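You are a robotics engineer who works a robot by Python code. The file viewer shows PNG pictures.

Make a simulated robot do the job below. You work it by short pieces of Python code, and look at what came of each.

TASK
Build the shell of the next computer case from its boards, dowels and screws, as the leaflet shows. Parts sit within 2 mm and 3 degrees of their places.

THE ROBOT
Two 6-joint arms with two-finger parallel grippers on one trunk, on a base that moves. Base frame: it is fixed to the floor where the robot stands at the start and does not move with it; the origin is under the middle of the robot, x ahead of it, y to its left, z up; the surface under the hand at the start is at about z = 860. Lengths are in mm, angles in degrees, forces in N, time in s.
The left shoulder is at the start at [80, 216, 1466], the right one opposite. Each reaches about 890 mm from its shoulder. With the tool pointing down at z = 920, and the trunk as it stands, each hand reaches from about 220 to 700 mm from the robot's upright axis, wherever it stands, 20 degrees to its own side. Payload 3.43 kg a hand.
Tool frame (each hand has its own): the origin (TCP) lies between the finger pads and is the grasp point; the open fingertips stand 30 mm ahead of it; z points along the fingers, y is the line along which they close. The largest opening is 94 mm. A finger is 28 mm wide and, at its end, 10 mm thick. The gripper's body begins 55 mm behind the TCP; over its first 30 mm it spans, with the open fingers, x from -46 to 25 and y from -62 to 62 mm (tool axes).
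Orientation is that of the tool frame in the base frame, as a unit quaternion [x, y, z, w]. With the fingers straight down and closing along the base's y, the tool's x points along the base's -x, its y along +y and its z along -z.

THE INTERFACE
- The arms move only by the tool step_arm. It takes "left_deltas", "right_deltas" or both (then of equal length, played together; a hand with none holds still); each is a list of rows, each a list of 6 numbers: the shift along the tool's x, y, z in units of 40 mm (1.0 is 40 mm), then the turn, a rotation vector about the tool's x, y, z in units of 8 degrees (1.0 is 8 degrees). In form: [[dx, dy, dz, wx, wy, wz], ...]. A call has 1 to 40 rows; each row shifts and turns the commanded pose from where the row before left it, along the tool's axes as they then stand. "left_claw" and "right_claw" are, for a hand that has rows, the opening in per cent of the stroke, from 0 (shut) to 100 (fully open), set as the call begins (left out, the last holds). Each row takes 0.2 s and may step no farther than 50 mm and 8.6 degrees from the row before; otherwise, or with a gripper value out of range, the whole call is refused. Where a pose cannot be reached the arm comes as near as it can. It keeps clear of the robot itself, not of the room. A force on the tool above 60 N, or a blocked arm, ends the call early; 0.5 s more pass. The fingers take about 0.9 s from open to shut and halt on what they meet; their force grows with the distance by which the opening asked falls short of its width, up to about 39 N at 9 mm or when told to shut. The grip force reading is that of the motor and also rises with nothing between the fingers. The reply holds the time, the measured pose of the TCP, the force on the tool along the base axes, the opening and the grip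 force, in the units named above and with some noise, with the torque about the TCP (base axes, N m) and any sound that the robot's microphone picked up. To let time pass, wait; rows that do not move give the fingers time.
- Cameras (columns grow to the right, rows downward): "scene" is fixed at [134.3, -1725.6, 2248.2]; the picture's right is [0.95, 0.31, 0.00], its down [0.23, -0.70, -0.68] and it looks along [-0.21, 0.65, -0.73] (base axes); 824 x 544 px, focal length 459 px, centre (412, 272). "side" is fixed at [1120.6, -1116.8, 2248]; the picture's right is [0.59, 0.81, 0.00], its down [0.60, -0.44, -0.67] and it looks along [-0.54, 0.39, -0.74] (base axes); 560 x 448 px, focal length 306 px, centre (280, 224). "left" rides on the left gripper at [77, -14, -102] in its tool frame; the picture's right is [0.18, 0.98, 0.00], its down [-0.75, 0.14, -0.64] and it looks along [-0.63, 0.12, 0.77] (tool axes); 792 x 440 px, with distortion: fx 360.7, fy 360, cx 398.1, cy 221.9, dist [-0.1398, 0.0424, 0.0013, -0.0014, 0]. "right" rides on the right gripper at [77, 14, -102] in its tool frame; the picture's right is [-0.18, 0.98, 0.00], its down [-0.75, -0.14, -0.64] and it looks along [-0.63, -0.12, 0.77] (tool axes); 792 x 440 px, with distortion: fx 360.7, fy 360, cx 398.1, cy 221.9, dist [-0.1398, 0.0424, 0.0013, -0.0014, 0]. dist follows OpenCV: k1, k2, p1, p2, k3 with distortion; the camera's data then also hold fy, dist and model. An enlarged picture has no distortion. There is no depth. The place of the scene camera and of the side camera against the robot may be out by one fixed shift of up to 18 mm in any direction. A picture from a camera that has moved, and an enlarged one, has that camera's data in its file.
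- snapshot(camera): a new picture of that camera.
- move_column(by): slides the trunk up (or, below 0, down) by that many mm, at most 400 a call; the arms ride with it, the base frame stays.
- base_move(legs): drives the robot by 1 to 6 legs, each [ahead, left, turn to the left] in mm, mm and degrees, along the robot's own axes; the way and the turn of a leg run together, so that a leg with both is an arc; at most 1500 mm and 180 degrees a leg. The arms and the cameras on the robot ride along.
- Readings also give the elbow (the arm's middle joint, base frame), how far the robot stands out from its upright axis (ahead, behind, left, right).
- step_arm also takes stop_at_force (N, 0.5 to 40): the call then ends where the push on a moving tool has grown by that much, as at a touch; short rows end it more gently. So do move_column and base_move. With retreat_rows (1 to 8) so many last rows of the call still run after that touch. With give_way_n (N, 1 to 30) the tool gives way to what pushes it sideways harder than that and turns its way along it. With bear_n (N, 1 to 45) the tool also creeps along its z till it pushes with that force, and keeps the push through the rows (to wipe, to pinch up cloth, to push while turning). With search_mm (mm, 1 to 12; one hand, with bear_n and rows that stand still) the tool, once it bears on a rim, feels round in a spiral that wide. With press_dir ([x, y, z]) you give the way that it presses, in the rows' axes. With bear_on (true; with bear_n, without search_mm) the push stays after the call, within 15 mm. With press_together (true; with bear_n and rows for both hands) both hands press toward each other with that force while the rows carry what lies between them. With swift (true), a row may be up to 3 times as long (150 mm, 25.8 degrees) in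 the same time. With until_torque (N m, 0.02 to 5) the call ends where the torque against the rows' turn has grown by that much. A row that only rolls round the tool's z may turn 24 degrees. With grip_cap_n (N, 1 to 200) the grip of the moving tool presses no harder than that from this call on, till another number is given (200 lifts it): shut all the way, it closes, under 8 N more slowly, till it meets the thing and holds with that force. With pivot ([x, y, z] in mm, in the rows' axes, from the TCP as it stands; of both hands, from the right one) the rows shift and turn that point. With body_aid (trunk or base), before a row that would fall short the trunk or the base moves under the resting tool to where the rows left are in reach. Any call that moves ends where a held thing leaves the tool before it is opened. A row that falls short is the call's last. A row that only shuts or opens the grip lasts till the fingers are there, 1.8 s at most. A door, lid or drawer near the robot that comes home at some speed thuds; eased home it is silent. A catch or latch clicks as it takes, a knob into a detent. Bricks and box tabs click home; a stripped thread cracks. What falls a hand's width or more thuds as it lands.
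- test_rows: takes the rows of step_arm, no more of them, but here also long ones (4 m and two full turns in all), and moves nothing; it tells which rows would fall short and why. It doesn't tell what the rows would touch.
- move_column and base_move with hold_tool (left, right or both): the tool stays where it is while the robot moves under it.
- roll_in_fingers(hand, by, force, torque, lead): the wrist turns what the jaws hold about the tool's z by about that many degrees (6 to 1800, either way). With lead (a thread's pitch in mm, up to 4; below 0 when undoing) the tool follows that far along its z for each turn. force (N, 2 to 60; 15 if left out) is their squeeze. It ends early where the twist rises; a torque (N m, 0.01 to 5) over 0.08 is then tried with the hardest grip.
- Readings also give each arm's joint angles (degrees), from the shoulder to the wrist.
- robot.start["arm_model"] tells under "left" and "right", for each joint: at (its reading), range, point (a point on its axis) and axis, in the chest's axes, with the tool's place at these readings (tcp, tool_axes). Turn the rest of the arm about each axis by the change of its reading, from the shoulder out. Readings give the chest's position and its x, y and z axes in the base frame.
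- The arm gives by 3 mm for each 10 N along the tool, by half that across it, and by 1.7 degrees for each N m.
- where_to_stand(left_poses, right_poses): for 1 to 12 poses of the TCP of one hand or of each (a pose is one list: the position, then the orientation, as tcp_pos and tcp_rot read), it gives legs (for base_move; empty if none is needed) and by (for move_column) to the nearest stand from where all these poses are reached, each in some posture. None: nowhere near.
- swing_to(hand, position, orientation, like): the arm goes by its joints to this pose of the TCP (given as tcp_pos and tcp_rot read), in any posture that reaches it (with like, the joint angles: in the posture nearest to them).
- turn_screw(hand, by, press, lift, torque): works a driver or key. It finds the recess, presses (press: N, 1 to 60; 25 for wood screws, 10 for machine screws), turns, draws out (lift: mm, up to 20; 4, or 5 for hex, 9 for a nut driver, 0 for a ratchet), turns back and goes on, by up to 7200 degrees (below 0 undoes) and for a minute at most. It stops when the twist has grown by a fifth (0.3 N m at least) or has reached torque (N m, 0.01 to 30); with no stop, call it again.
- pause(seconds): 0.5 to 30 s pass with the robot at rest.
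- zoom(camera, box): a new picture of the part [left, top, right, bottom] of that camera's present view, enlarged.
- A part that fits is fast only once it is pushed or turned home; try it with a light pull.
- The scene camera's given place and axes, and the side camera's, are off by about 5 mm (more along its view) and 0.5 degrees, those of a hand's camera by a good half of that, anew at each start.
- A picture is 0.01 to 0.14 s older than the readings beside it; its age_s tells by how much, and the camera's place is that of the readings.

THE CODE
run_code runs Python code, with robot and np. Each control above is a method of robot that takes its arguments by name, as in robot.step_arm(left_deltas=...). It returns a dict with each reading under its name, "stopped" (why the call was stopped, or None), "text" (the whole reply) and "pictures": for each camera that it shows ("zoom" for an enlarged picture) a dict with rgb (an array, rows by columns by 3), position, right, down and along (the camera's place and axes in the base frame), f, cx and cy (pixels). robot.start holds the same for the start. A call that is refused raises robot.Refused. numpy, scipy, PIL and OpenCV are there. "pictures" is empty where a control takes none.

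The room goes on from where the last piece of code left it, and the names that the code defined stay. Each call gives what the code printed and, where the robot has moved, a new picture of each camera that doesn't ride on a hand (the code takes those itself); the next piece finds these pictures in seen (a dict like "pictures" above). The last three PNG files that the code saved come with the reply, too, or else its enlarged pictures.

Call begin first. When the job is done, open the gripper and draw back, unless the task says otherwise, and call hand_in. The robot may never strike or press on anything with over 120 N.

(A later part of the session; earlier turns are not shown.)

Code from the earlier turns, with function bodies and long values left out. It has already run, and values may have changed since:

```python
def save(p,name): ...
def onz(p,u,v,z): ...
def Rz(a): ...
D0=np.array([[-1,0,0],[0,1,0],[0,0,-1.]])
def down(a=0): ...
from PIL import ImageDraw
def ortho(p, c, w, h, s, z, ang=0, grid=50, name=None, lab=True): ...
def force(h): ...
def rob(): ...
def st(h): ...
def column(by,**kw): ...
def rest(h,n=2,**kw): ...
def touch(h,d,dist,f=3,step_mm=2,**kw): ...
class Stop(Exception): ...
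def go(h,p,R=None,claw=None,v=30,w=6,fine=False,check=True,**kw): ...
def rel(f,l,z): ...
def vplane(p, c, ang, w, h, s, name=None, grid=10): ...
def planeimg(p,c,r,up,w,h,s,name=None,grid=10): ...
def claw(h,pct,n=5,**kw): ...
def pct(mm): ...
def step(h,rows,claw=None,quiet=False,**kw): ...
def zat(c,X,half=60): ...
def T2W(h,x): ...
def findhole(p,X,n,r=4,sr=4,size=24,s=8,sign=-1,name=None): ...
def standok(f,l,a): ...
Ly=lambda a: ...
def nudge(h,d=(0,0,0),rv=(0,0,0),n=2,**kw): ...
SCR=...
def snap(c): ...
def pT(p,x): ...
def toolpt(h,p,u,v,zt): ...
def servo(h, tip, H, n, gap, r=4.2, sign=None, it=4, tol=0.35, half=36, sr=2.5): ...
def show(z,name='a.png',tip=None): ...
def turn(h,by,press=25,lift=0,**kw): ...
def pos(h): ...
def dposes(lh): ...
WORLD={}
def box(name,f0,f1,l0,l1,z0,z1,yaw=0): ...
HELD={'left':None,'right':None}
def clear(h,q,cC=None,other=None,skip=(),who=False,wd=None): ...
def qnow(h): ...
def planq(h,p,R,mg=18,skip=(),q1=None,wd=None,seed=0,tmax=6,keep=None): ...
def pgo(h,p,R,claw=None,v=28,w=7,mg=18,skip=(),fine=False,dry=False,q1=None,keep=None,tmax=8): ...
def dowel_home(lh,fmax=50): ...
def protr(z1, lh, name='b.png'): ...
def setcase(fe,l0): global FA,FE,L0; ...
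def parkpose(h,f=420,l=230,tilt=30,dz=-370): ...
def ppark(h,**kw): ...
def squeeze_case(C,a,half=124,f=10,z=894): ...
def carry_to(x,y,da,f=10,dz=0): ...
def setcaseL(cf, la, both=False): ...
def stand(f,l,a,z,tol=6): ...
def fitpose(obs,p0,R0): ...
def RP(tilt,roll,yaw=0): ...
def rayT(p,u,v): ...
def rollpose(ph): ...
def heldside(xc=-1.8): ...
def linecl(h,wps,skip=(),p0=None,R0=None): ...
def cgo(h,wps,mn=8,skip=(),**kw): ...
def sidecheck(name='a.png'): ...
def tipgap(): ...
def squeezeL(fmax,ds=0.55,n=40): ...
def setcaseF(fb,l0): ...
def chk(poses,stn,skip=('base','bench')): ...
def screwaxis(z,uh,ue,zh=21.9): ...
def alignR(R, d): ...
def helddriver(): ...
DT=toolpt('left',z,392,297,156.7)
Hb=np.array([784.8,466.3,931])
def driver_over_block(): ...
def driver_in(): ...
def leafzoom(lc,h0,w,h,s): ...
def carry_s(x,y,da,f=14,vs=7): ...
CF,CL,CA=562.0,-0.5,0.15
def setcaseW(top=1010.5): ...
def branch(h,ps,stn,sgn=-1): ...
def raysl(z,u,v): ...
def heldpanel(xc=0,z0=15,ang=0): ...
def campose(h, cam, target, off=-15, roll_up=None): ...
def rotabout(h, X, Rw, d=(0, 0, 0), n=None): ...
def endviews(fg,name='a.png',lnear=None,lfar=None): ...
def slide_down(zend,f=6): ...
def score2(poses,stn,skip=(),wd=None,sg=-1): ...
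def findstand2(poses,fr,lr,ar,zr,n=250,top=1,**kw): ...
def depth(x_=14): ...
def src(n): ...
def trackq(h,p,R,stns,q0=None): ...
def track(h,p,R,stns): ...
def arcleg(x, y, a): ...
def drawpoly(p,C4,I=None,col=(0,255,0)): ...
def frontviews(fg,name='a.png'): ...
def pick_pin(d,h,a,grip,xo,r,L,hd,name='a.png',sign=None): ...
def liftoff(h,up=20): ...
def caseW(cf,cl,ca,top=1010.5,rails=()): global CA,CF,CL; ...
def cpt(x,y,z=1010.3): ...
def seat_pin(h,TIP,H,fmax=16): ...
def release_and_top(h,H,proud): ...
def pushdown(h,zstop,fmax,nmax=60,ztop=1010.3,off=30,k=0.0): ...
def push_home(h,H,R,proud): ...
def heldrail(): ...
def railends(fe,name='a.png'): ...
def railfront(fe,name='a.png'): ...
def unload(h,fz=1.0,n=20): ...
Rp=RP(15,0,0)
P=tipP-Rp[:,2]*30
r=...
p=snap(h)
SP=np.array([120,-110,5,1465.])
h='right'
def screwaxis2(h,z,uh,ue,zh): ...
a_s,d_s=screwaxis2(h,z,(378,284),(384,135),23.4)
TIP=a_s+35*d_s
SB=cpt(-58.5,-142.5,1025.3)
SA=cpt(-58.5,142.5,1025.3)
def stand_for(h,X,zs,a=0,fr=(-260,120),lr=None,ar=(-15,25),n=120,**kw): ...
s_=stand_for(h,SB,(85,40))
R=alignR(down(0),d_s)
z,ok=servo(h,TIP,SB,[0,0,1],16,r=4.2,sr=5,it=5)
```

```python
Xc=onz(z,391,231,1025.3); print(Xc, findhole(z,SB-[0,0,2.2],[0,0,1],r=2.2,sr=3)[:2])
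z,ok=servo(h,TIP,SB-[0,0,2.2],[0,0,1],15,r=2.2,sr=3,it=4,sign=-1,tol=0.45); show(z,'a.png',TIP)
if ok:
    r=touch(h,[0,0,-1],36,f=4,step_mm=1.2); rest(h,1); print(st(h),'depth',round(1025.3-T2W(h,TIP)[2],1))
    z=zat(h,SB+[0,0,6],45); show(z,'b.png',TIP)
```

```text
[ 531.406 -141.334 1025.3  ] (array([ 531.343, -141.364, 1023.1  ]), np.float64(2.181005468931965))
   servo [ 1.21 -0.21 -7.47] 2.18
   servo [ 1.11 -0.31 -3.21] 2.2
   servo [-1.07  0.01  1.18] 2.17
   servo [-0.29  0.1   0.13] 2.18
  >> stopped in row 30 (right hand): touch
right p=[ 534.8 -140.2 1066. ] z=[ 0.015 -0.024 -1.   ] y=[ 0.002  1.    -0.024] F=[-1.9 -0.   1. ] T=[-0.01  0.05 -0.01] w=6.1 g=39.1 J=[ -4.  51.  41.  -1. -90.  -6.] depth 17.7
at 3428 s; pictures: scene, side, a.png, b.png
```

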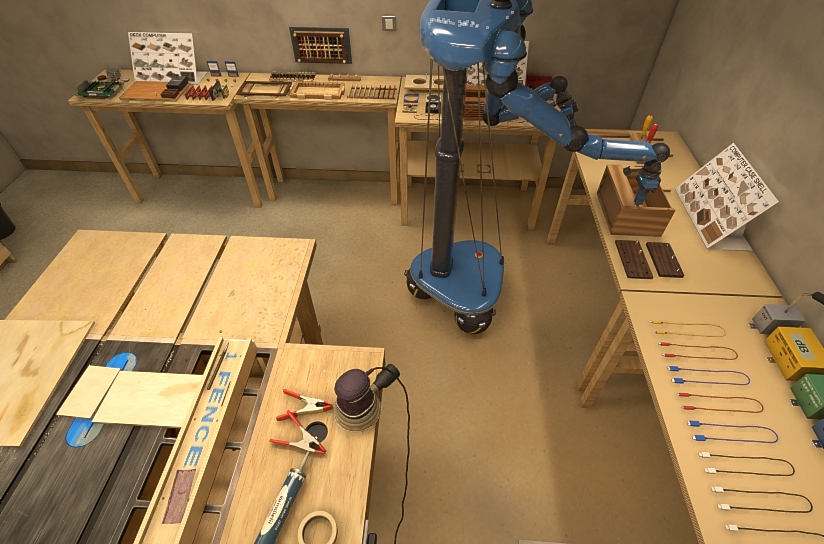

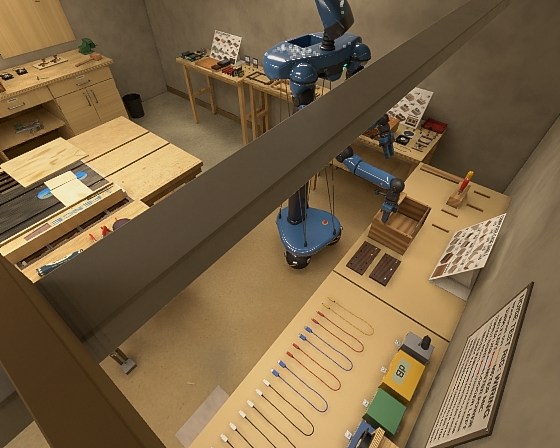

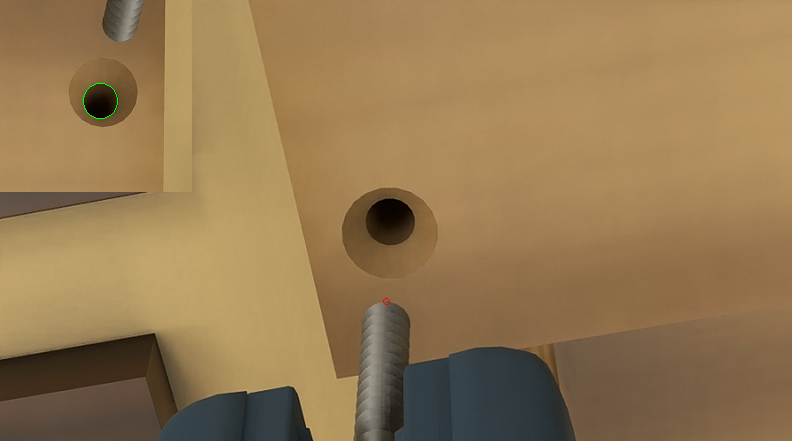

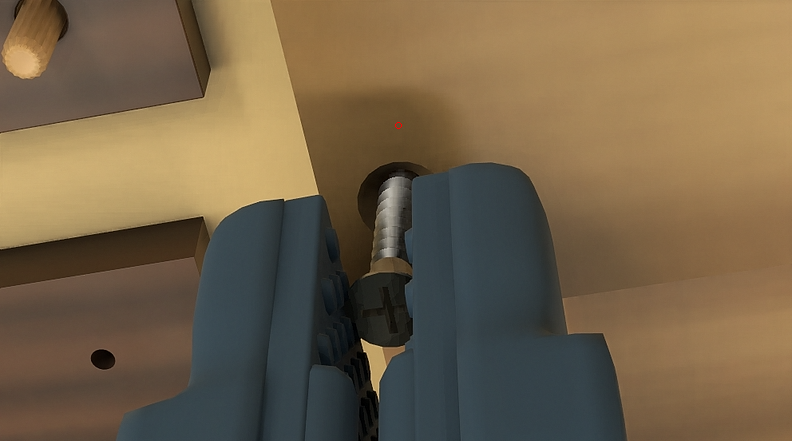

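```python
def start_screw(h,a_s,H):
    r=step(h,[[0]*6]+[[0,0,0,0,0,0.75]]*5+[[0]*6],bear_n=9,pivot=[float(a_s[0]),float(a_s[1]),40.0]); print(st(h))
    F=force(h); nudge(h,[0,0,0.3*max(0,F[2]-1)],n=1)
    claw(h,pct(13),3); claw(h,pct(30),3); HELD[h]=None
    go(h,pos(h)+[0,0,28],v=8); rest(h,1)
    z=zat(h,H+[0,0,10],45); show(z,'b.png'); return z
z=start_screw(h,a_s,SB)
box('scrB',SB[0]-5,SB[0]+5,SB[1]-5,SB[1]+5,1025,1044)
```

```text
right p=[ 535.6 -143.3 1065.6] z=[ 0.014 -0.023 -1.   ] y=[ 0.5    0.866 -0.013] F=[-2.3  1.   8.7] T=[0.06 0.11 0.1 ] w=6.6 g=39.2 J=[ -3.  51.  40.  -1. -90.  23.]
at 3434 s; pictures: scene, side, b.png
```

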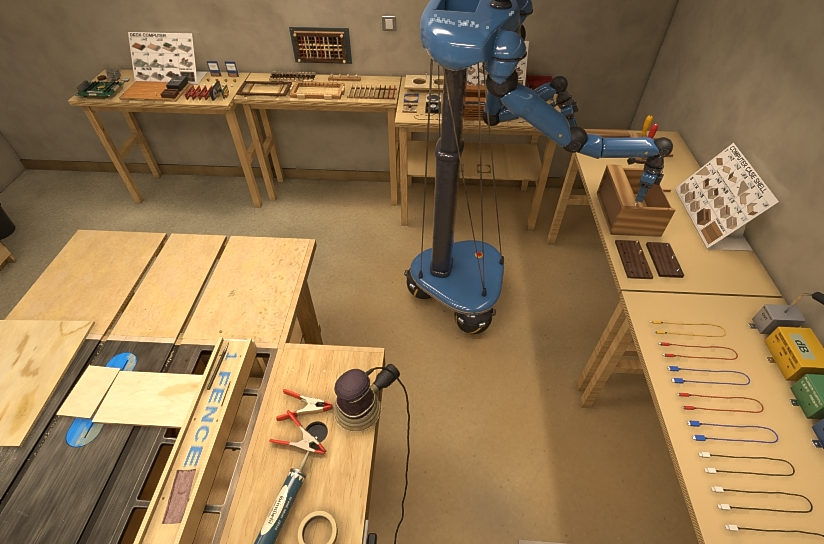

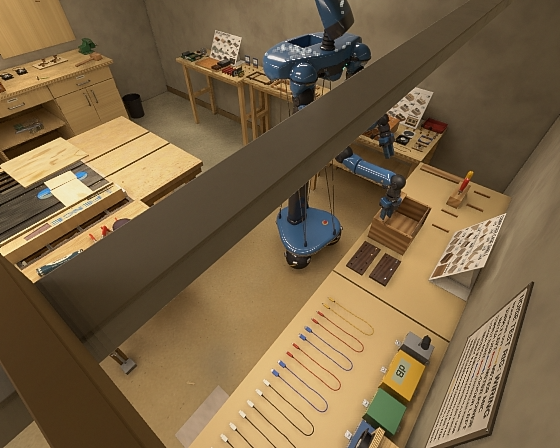

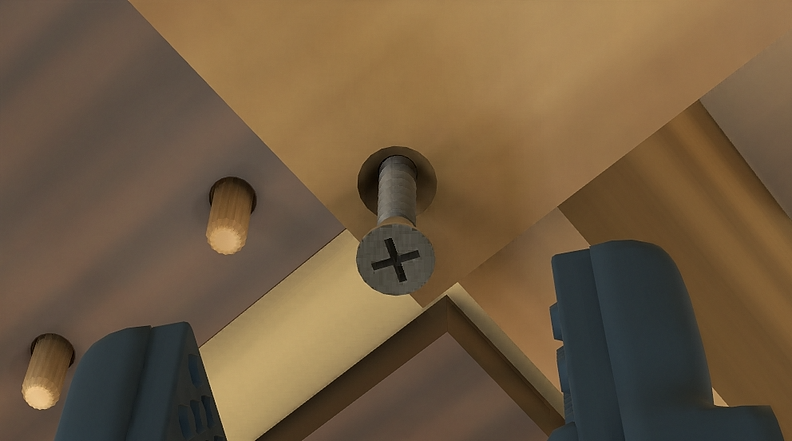

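```python
ppark('right',claw=pct(36)); print(pos('right'),pos('left'))
stand(*SP)
TIP,z=pick_pin(SCR[5],'right',0,7,4,3.85,35,(35,0.5)); print(TIP)
```

```text
[ 245.941 -137.031 1135.4  ] [ 326.118  312.207 1132.6  ]
drive None  [ 112.7 -108.7    4. ]
col None  1463.4
  clearance [(154, 'sideB', 14)]
pin seen [ 689.5 -369.8  896.2] 3.93
right p=[ 693.9 -369.8  918.7] z=[-0.002  0.002 -1.   ] y=[-0.006  1.     0.002] F=[ 0.5 -0.   0.4] T=[ 0.    0.01 -0.02] w=6.1 g=38.9 J=[ 10.  22.  72.   0. -94.  -6.] [ 4.38 -0.02 22.51]
[ 4.384  0.    57.508]
at 3457 s; pictures: scene, side, a.png
```

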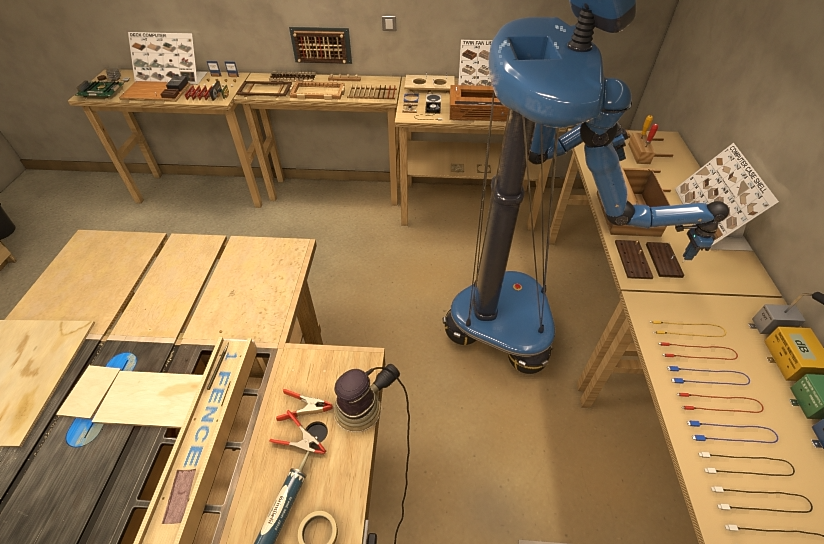

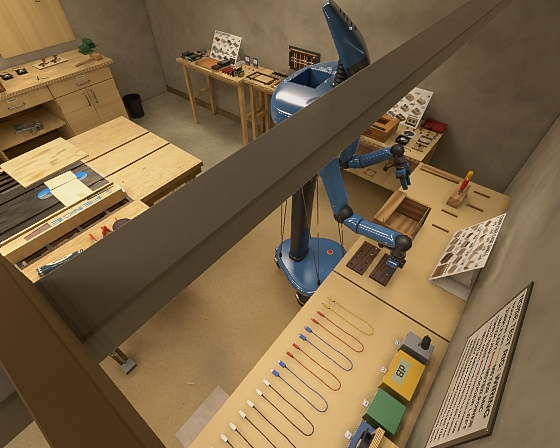

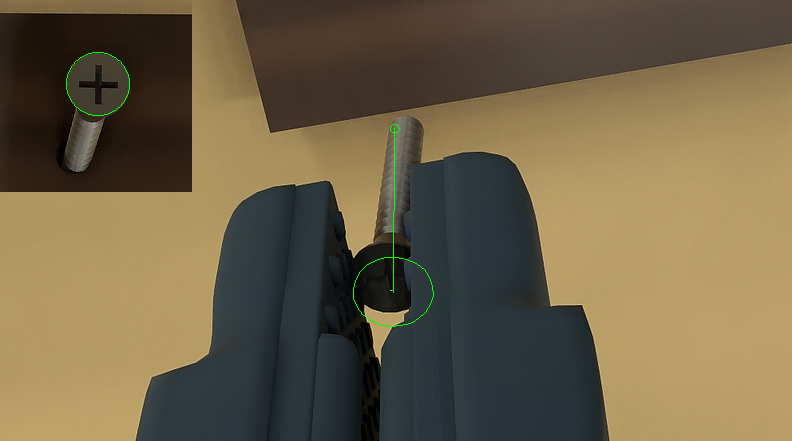

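```python
a_s,d_s=screwaxis2(h,z,(390,278),(406,132),22.5); TIP=a_s+35*d_s
def set_screw(h,H,TIP,d_s,stn=None):
    s_=stand_for(h,H,(85,40)) if stn is None else stn
    pgo(h,*parkpose(h,dz=-340)); stand(*s_)
    R=alignR(down(0),d_s)
    pgo(h,H+[0,0,26]-R@TIP,R,mg=8,fine=True); rest(h,2)
    z,ok=servo(h,TIP,H-[0,0,2.2],[0,0,1],15,r=2.2,sr=5,it=5,sign=-1,tol=0.45); show(z,'a.png',TIP)
    if ok:
        r=touch(h,[0,0,-1],36,f=4,step_mm=1.2); rest(h,1); dep=H[2]-T2W(h,TIP)[2]; print(st(h),'depth',round(dep,1))
        z=zat(h,H+[0,0,6],45); show(z,'c.png',TIP); return dep
dep=set_screw(h,SA,TIP,d_s)
if dep and dep>16.5: z=start_screw(h,a_s,SA); box('scrA',SA[0]-5,SA[0]+5,SA[1]-5,SA[1]+5,1025,1044)
```

```text
[ 5.01 -0.35 22.5 ] [ 4.85  1.23 53.5 ] [-0.005  0.051  0.999]
17.0 [-136.  310.   -9. 1503.]
      ([-14, 52, 46, 0, -98, 5], 176, 'base')
      ([-14, 52, 37, 0, -89, 5], 131, 'base')
col None  1502.9
drive None  [-130.2  316.5   -8.6]
   servo [ -2.09  -0.77 -12.13] 2.69
   servo [ 1.23 -0.31 -3.72] 2.96
   hole not found
at 3474 s; pictures: scene, side, a.png
```

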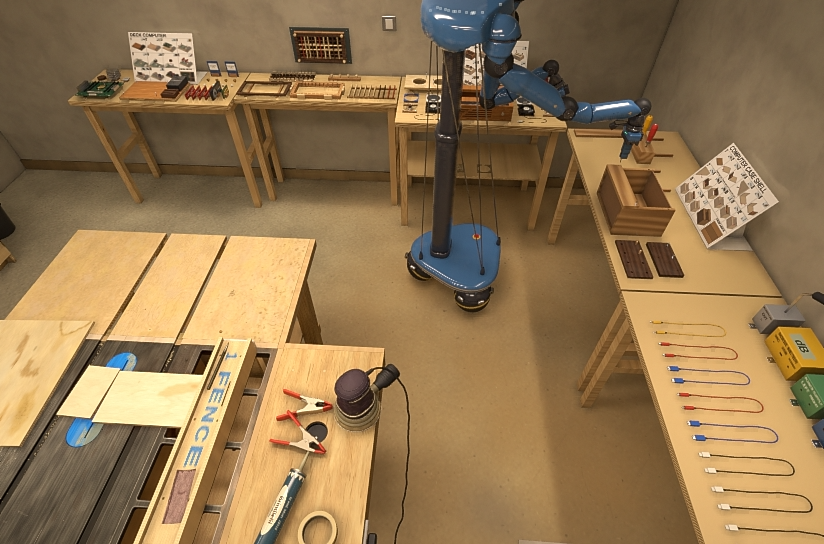

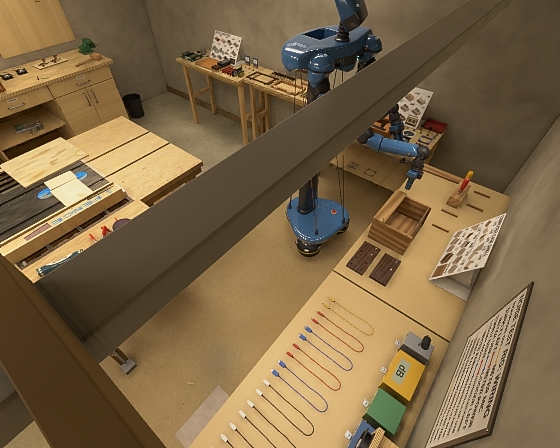

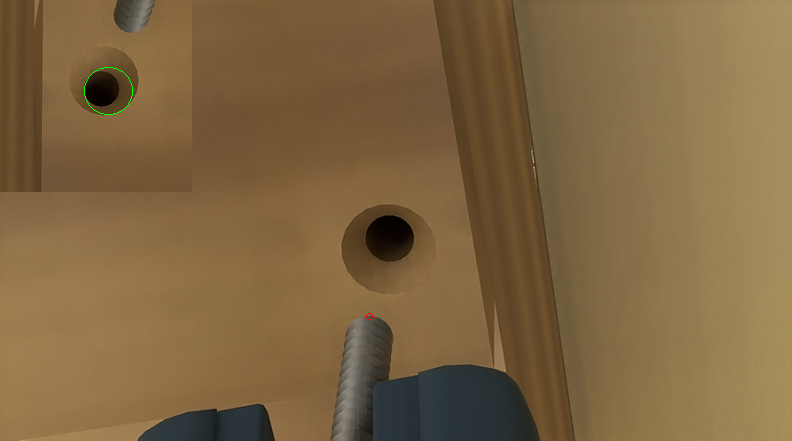

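```python
import cv2
def darkhole(p,X,r=2.2,size=24,s=10):
    rr=np.array([0,-1,0.]); up=np.array([1,0,0.]); I=planeimg(p,X,rr,up,size,size,s,grid=0); g=np.asarray(I).astype(float)[...,0]; W=size*s/2
    med=np.median(g); best=None
    for fr in (0.45,0.55,0.62):
        n,lab,stats,cen=cv2.connectedComponentsWithStats((g<fr*med).astype(np.uint8))
        for k in range(1,n):
            w,hh,a=stats[k,2],stats[k,3],stats[k,4]; req=np.sqrt(a/np.pi)/s
            sc=abs(req-r)+abs(w-hh)/s+abs(w/2/s-r)
            if best is None or sc<best[0]: best=(sc,cen[k]+0.5,req)
    c=best[1]; ImageDraw.Draw(I).ellipse([c[0]-best[2]*s,c[1]-best[2]*s,c[0]+best[2]*s,c[1]+best[2]*s],outline=(0,255,0))
    return np.array(X,float)+(c[0]-W)/s*rr-(c[1]-W)/s*up,best[2],I
def servo_dark(h,tip,H,gap,r=2.2,it=5,tol=0.45,half=40):
    for i in range(it):
        z=zat(h,H,half); X,rr,I=darkhole(z,H,r); z['I']=I
        e=X+[0,0,gap]-pT(z,tip); print('   servo',e.round(2),round(rr,2))
        if abs(rr-r)>0.4: return z,False
        if np.hypot(e[0],e[1])<tol and abs(e[2])<2: break
        nudge(h,[0.85*e[0],0.85*e[1],0.7*e[2]],n=3)
    return z,True
def lower_screw(h,H,TIP):
    z,ok=servo_dark(h,TIP,H-[0,0,2.2],15); show(z,'a.png',TIP)
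    if ok:
        r=touch(h,[0,0,-1],36,f=4,step_mm=1.2); rest(h,1); dep=H[2]-T2W(h,TIP)[2]; print(st(h),'depth',round(dep,1))
        z=zat(h,H+[0,0,6],45); show(z,'c.png',TIP); return dep
dep=lower_screw(h,SA,TIP)
if dep and dep>16.5: z=start_screw(h,a_s,SA); box('scrA',SA[0]-5,SA[0]+5,SA[1]-5,SA[1]+5,1025,1044)
```

```text
servo [ 1.49  0.56 -3.72] 2.2
   servo [ 0.03  0.6  -2.31] 2.18
   servo [-0.19 -0.37 -0.12] 2.21
  >> stopped in row 16 (right hand): touch
right p=[ 537.8  146.4 1080.1] z=[-0.001 -0.048 -0.999] y=[ 0.002  0.999 -0.048] F=[-0.1  0.   0.5] T=[-0.03  0.01  0.  ] w=6.1 g=38.5 J=[-15.  52.  40.  -3. -93.   6.] depth 2.7
at 3479 s; pictures: scene, side, a.png, c.png
```

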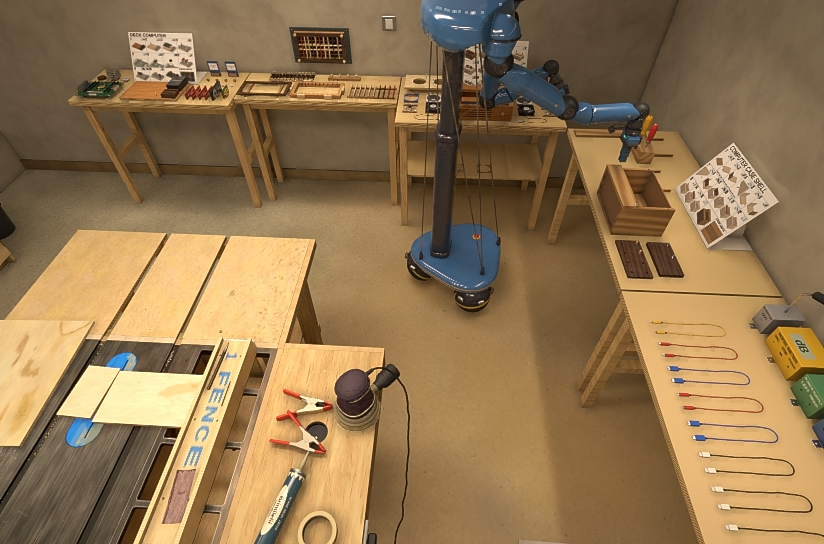

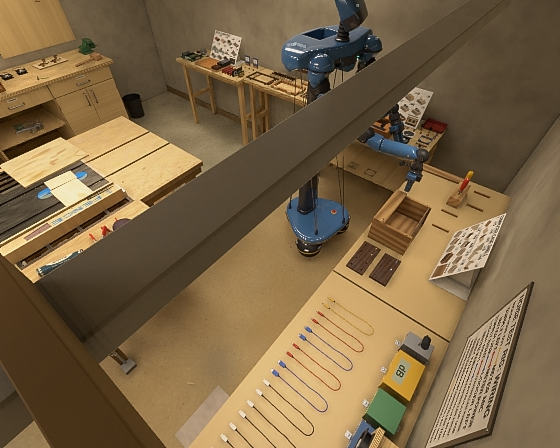

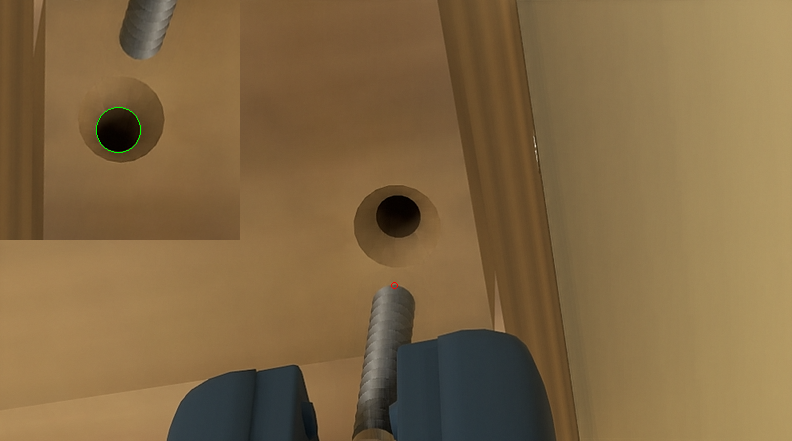

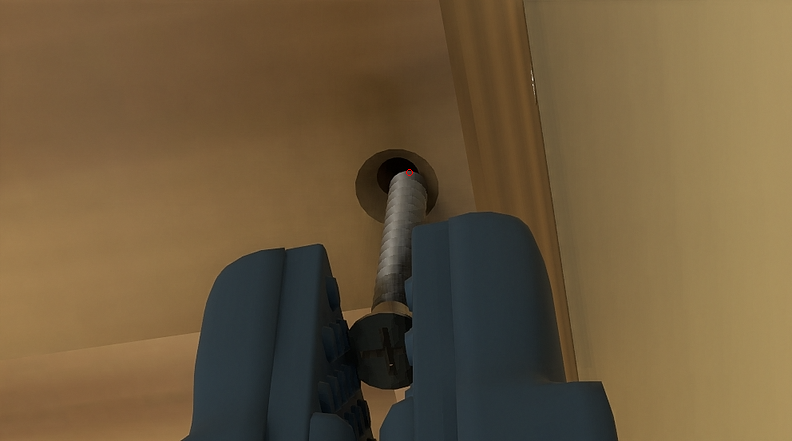

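```python
Xb=onz(z,398,177,1023.1) if False else None
zz_=zat(h,SA+[0,0,6],45); Xb=onz(zz_,398,177,1023.1); print(Xb,pT(zz_,TIP))
nudge(h,[0,-1.1,0.3],n=2)
r=touch(h,[0,0,-1],20,f=5,step_mm=0.8); rest(h,1); dep=SA[2]-T2W(h,TIP)[2]; print(st(h),'depth',round(dep,1))
z=zat(h,SA+[0,0,6],45); show(z,'c.png',TIP)
if dep>16.5: z=start_screw(h,a_s,SA); box('scrA',SA[0]-5,SA[0]+5,SA[1]-5,SA[1]+5,1025,1044)
```

```text
[ 532.673  143.791 1023.1  ] [ 532.916  144.836 1021.964]
  >> stopped in row 20 (right hand): touch
right p=[ 537.   144.3 1067. ] z=[ 0.002 -0.047 -0.999] y=[ 0.004  0.999 -0.047] F=[-0.   2.6  1.4] T=[ 0.13 -0.03 -0.02] w=6.1 g=39.1 J=[-14.  52.  38.  -3. -90.   6.] depth 15.8
at 3485 s; pictures: scene, side, c.png
```

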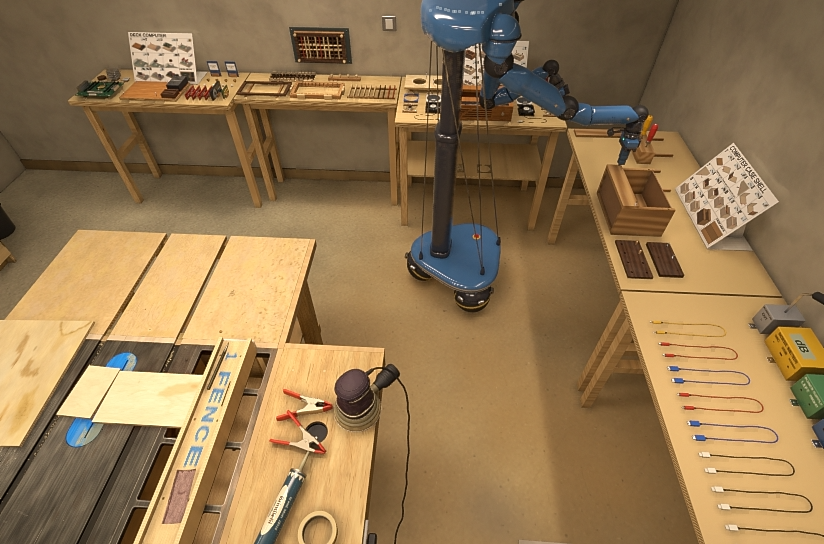

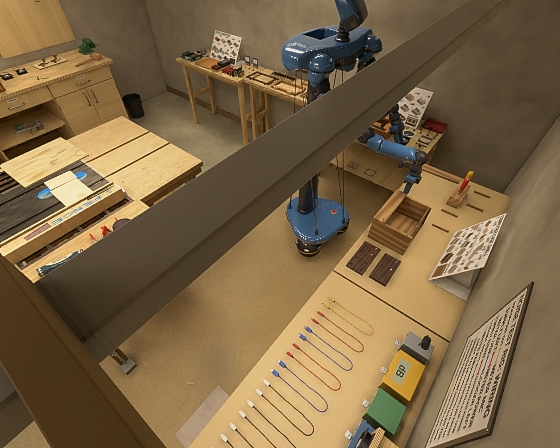

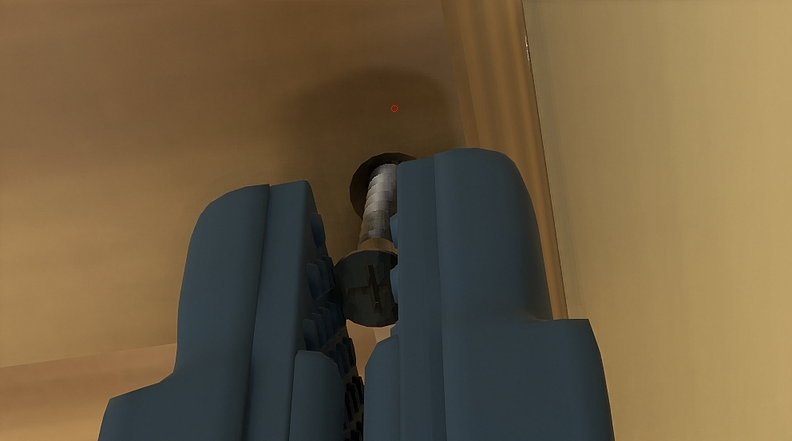

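```python
nudge(h,[0,0.6,0],n=2)
r=touch(h,[0,0,-1],4,f=5,step_mm=0.5); rest(h,1); dep=SA[2]-T2W(h,TIP)[2]; print(st(h),'depth',round(dep,1))
z=start_screw(h,a_s+17*d_s,SA); box('scrA',SA[0]-5,SA[0]+5,SA[1]-5,SA[1]+5,1025,1044)
```

```text
>> stopped in row 7 (right hand): touch
right p=[ 536.9  144.5 1066.9] z=[ 0.001 -0.049 -0.999] y=[ 0.002  0.999 -0.049] F=[ 0.4 -0.4  1.7] T=[-0.01 -0.05  0.01] w=6.1 g=39.4 J=[-14.  52.  38.  -3. -90.   6.] depth 15.9
right p=[ 536.7  143.4 1066.9] z=[ 0.008 -0.049 -0.999] y=[ 0.497  0.867 -0.038] F=[0.  0.1 9.7] T=[-0.   -0.01  0.05] w=6.1 g=38.9 J=[-14.  52.  39.  -3. -90.  35.]
at 3494 s; pictures: scene, side, b.png
```

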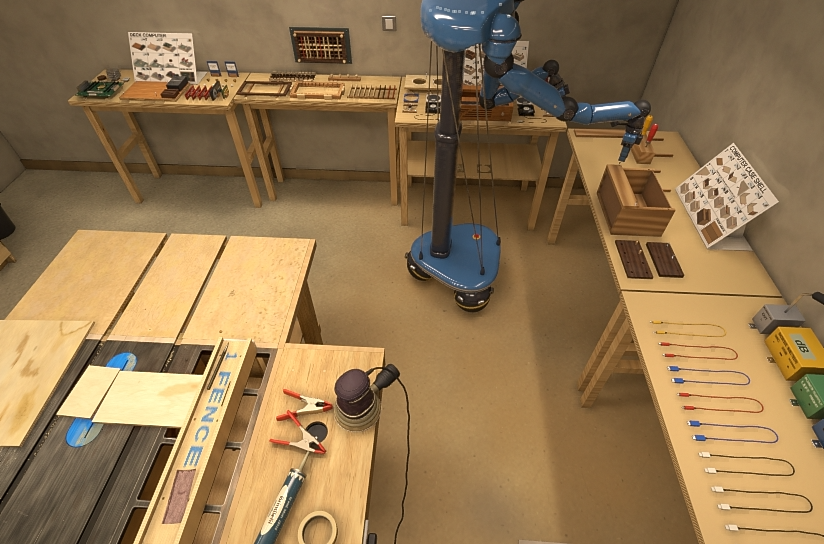

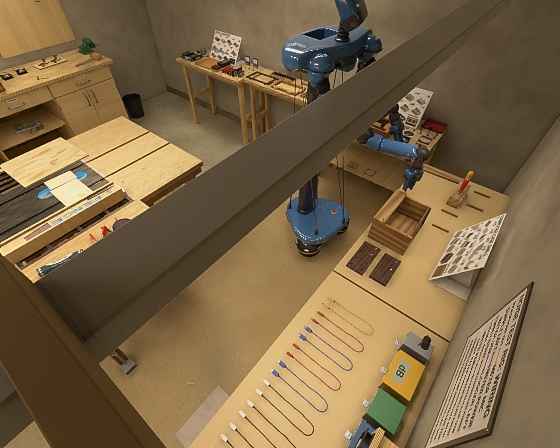

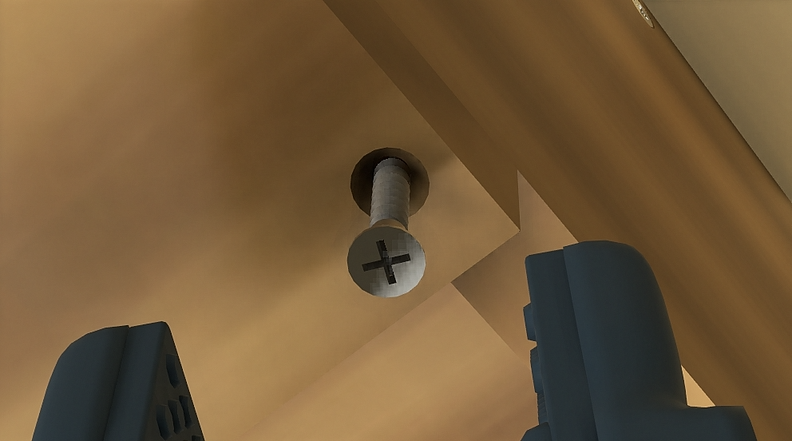

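```python
ppark('right',claw=pct(36))
stand(105,170,0,1503); h='left'
pgo(h,[785,468,1110],down(90),claw=pct(56)); rest(h,2)
z=zat(h,[785,468,1056],60); X,rr,I=findhole(z,[785,467.5,1052],[0,0,1],r=12,sr=5,size=50,s=4,sign=None); z['I']=I; show(z,'a.png'); print(X,rr,st(h))
```

```text
drive None  [101.1 168.5  -0.2]
[ 783.497  468.58  1052.   ] 11.989303948978355 left p=[ 785.8  464.8 1106.7] z=[-0.004  0.002 -1.   ] y=[-1.    -0.002  0.004] F=[0.5 1.  0.3] T=[0.02 0.   0.02] w=56.5 g=0.2 J=[   8.   47.   55.   -0. -102.   82.]
at 3505 s; pictures: scene, side, a.png
```

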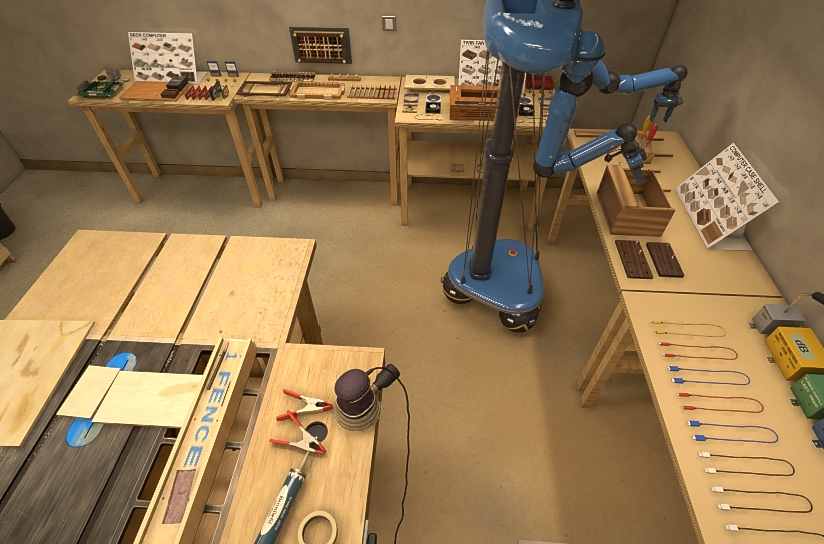

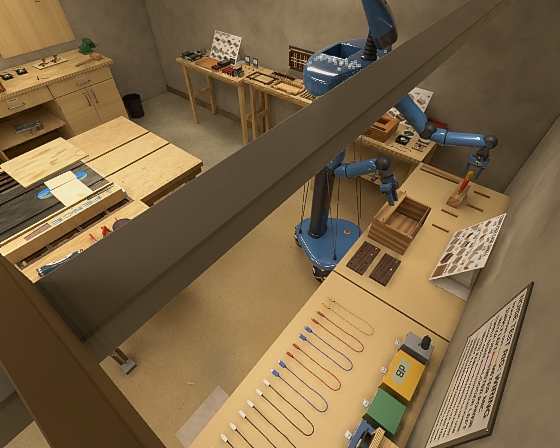

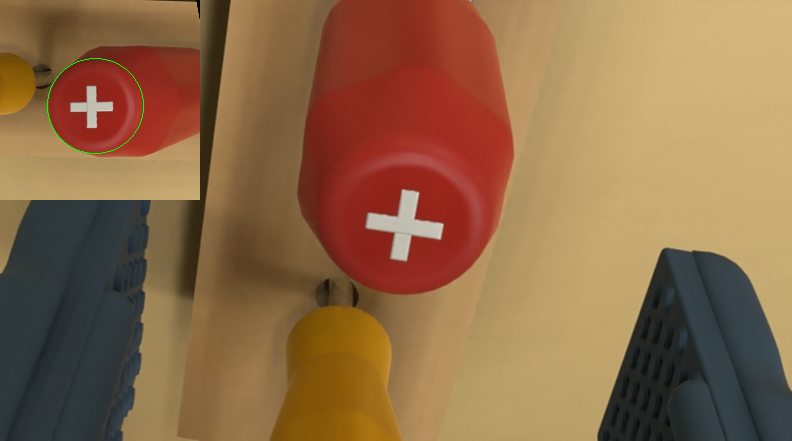

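```python
Xh=onz(z,404,226,1056); print(Xh)
def take_driver(Xh):
    Xg=Hb+(Xh-Hb)*(1022-931)/(1056-931); print(Xg)
    go('left',[Xg[0],Xg[1],1075],down(90),v=10,fine=True)
    go('left',[Xg[0],Xg[1],1022],down(90),v=8,fine=0.6)
    claw('left',pct(38),3); claw('left',0,6,grip_cap_n=200); print(st('left'))
    WORLD.pop('red',None)
    r=touch('left',[0,0,1],84,f=9,step_mm=2.5); print(st('left'))
    if r['stopped']: raise Stop('driver sticks')
    rest('left',2); z=zat('left',T2W('left',[0,0,140]),45); show(z,'a.png',DT); return z
z=take_driver(Xh); print(DT)
```

```text
[ 783.79   467.696 1056.   ]
[ 784.065  467.317 1022.   ]
left p=[ 784.1  468.  1020.6] z=[-0.006  0.001 -1.   ] y=[-1.     0.008  0.006] F=[-0.1 -0.8  0.6] T=[-0.01  0.05 -0.03] w=28.9 g=38.6 J=[  8.  48.  38.  -0. -86.  82.]
left p=[ 783.4  468.5 1107.5] z=[ 0.  0. -1.] y=[-1.     0.007  0.   ] F=[ 0.   0.1 -0.5] T=[0.   0.01 0.01] w=28.6 g=39.2 J=[   8.   46.   56.    0. -103.   82.]
[ -1.76    1.103 156.7  ]
at 3525 s; pictures: scene, side, a.png
```

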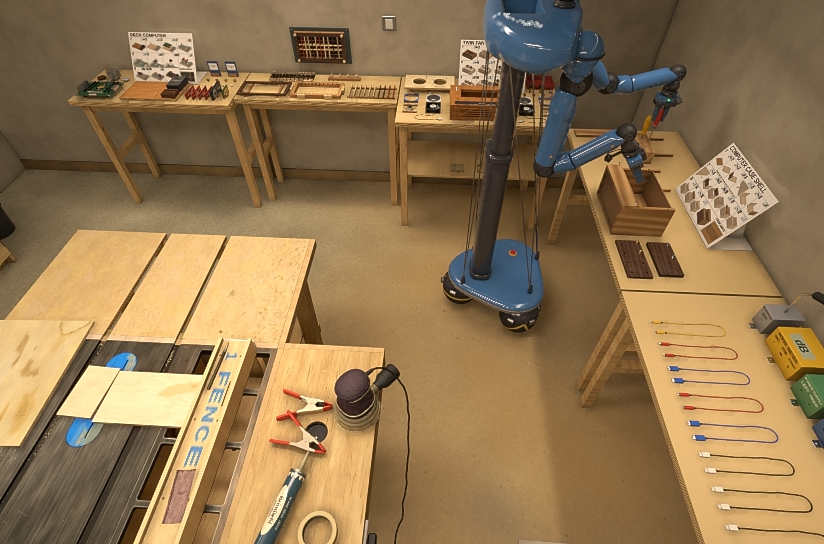

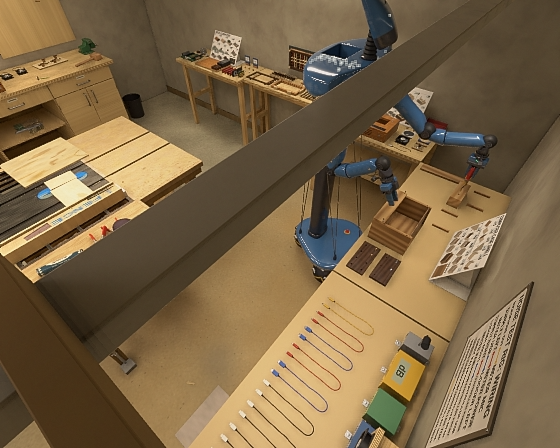

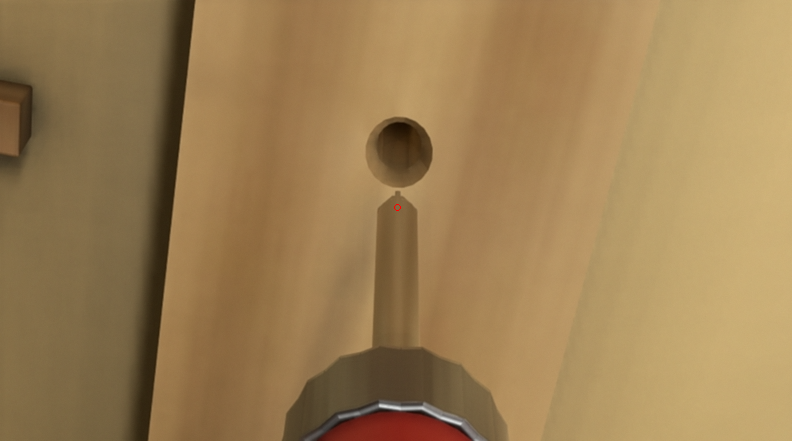

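```python
DT=toolpt('left',z,398,198,155.5); print(DT); HELD['left']=helddriver()
def carry_driver():
    pgo('left',rel(420,260,1190),Rz(rob()[2]+10)@Ly(-70)@D0,v=20)
carry_driver(); print(T2W('left',DT))
def stand_drv(H,n=150):
    poses=[('left',H+[0,0,zz+155.5],down(a)) for zz,a in((30,0),(-3,0))]
    return findstand2(poses,(-260,120),(H[1]-420,H[1]+100),(-20,20),(1495,1503),n=n,skip=('sideA','sideB','pfront','pback','railF','railB','scrA','scrB'),wd=30)
s_=stand_drv(SA)
```

```text
[  0.058   0.825 155.5  ]
[ 666.584  450.038 1138.292]
13.1 [-110.  244.    4. 1503.]
      ([-33, 66, 36, 0, -102, 29], 176, 'base')
      ([-33, 65, 31, 0, -96, 29], 143, 'base')
at 3529 s; pictures: scene, side
```

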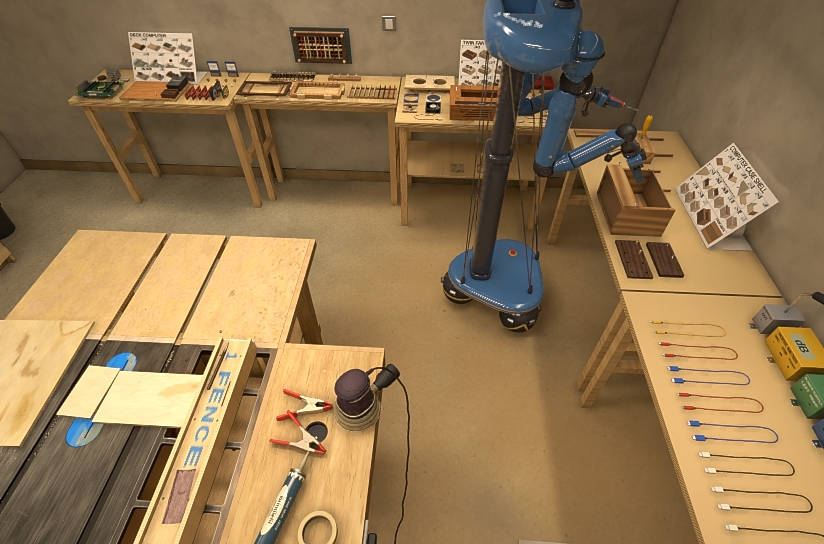

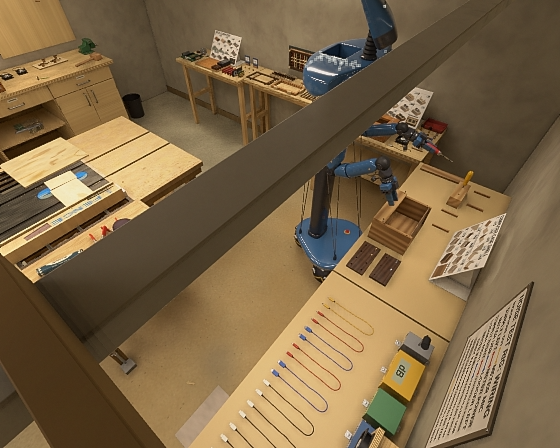

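```python
stand(s_[0]+6,s_[1],s_[2],1503); print(rob())
Hd=SA+[0,0,17.5]
R=down(0); pgo('left',Hd+[0,0,20]-R@DT,R,mg=10,fine=True,v=20); rest('left',2); print(st('left'))
z=zat('left',Hd,32); show(z,'a.png',DT)
P,Rc=campose('right',[Hd[0]-30,Hd[1]-230,1075],Hd,-20); print(P)
try:
    pgo('right',P,Rc,claw=pct(80)); rest('right',2); zr=zat('right',Hd+[0,0,5],40); vplane(zr,Hd+[0,0,5],90,40,56,12,'b.png',grid=2)
except Exception as ex: print(ex)
```

```text
drive None  [-100.9  245.2    4.4]
[-100.909  245.201    4.4  ]
  left via2 33 rows, tcp box [ 304.  143. 1095.] [ 572.  530. 1218.]
left p=[ 532.9  141.1 1220.6] z=[ 0.001  0.004 -1.   ] y=[-0.002  1.     0.004] F=[ 0.5  0.7 -1. ] T=[ 0.01  0.03 -0.01] w=28.3 g=39.1 J=[ -34.   63.   43.   -0. -106.   30.]
[ 535.179   39.646 1097.718]
at 3547 s; pictures: scene, side, a.png, b.png
```

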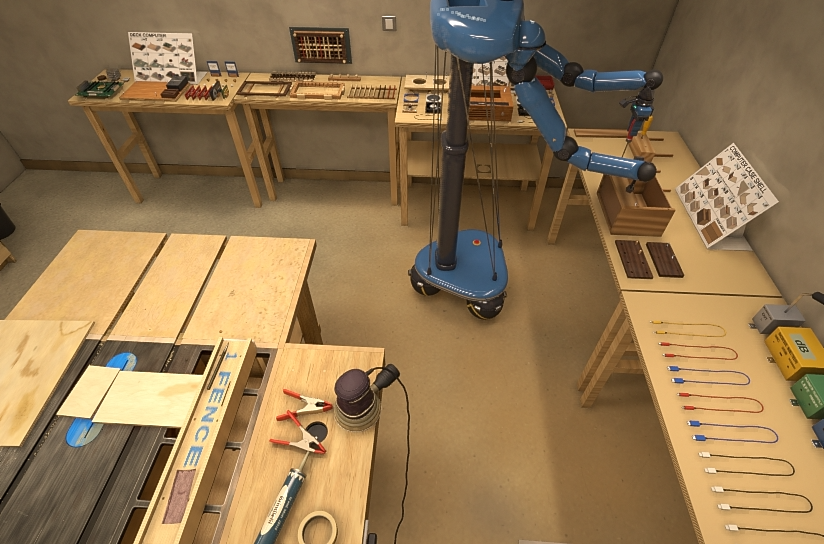

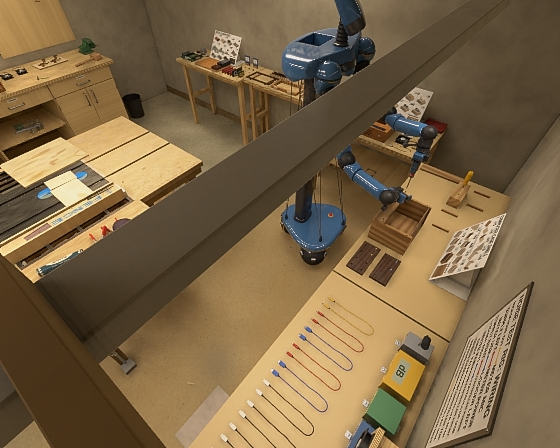

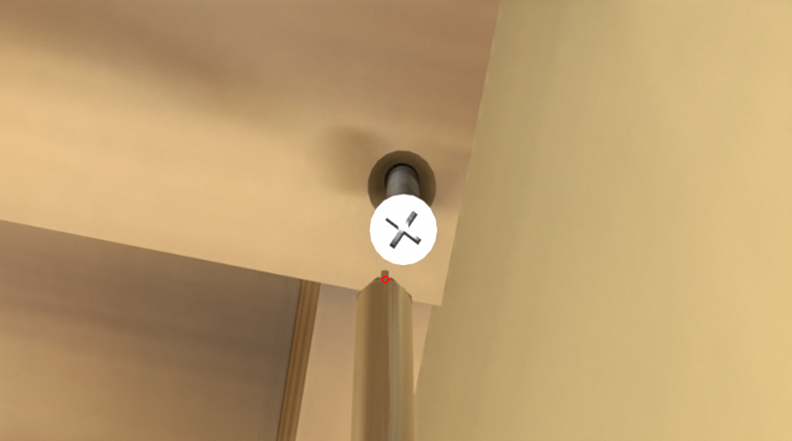

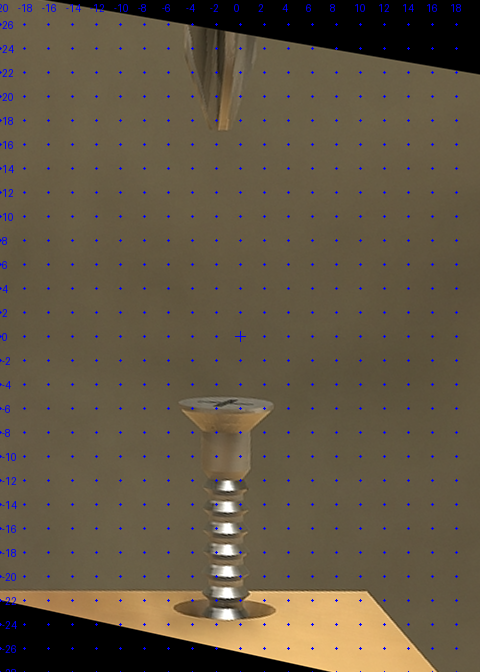

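```python
Xs=onz(z,403,229,1042.5); e=Xs-pT(z,DT); print(Xs,e)
nudge('left',[0.4,e[1],-17.5],n=3); print(st('left'))
def drvviews(Hd):
    z=zat('left',Hd,24); show(z,'a.png',DT); zr=zat('right',Hd+[0,0,0],30); vplane(zr,Hd+[0,0,0],90,30,40,16,'b.png',grid=2); return z
z=drvviews(Hd)
```

```text
[ 533.584  144.968 1042.5  ] [  0.857   2.179 -22.666]
left p=[ 533.4  145.6 1203.2] z=[ 0.002  0.002 -1.   ] y=[-0.002  1.     0.002] F=[-0.5  0.5 -0.5] T=[-0.02 -0.    0.  ] w=28.3 g=38.8 J=[ -34.   62.   43.   -0. -104.   29.]
at 3548 s; pictures: scene, side, a.png, b.png
```

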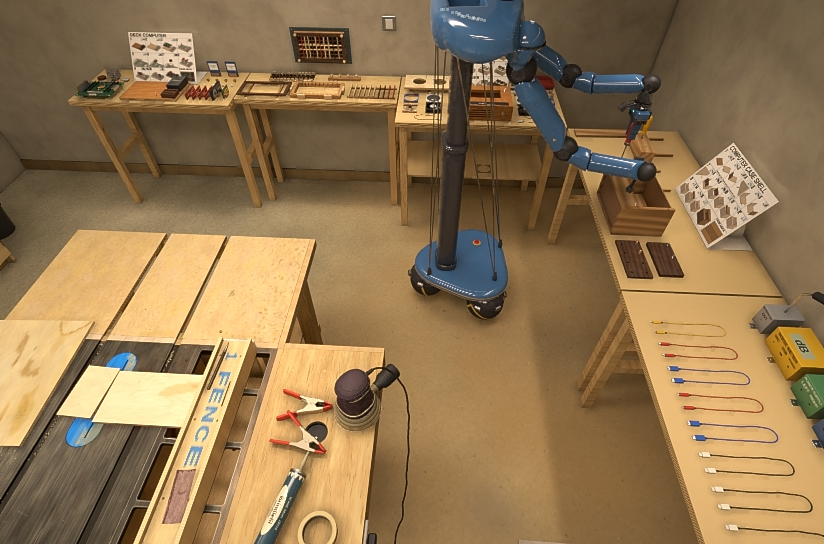

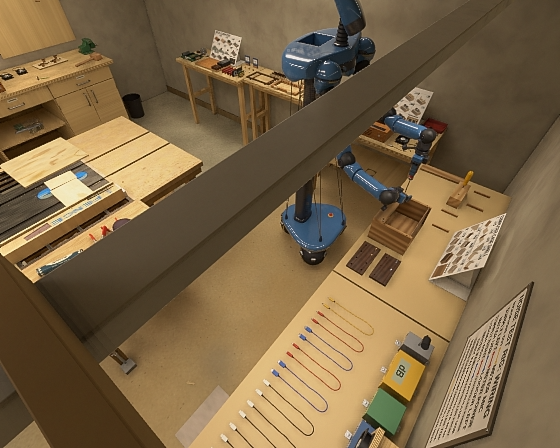

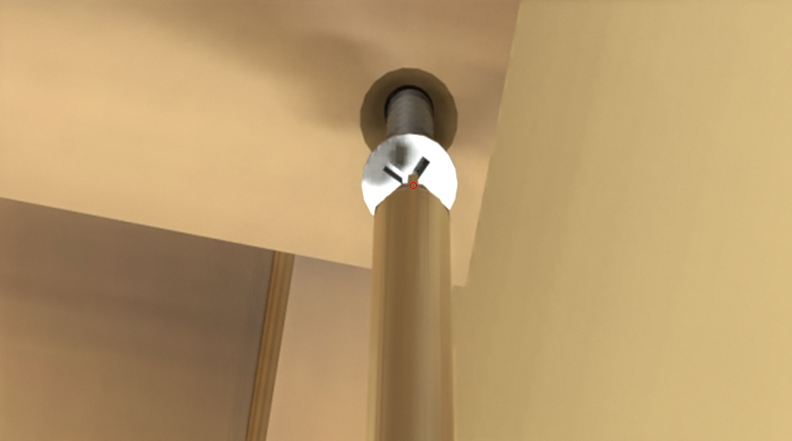

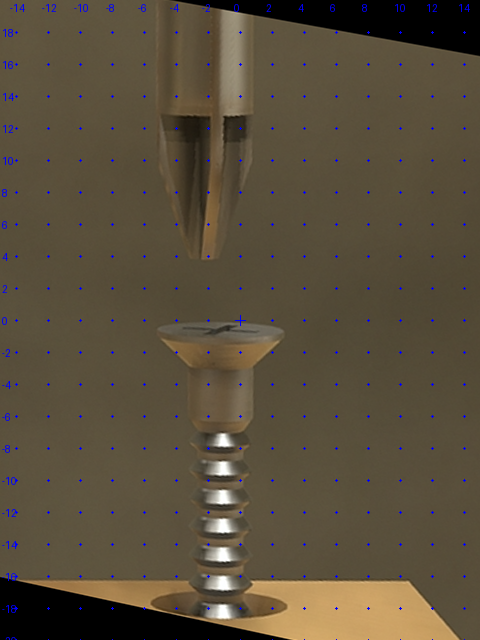

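```python
nudge('left',[0.9,0,0.5],n=2); go('right',pos('right')+[0,-30,0],v=10)
r=turn('left',3600); z=drvviews(SA+[0,0,10])
```

```text
turn 56 s: turned: 960.0
left p=[ 532.3  144.9 1190.1] z=[-0.005 -0.007 -1.   ] y=[ 0.47  -0.883  0.003] F=[ 0.9 -0.6  3.9] T=[-0.13 -0.08 -0.01] w=27.1 g=39.1 J=[ -33.   62.   41.    0. -103. -123.]
at 3606 s; pictures: scene, side, a.png, b.png
```

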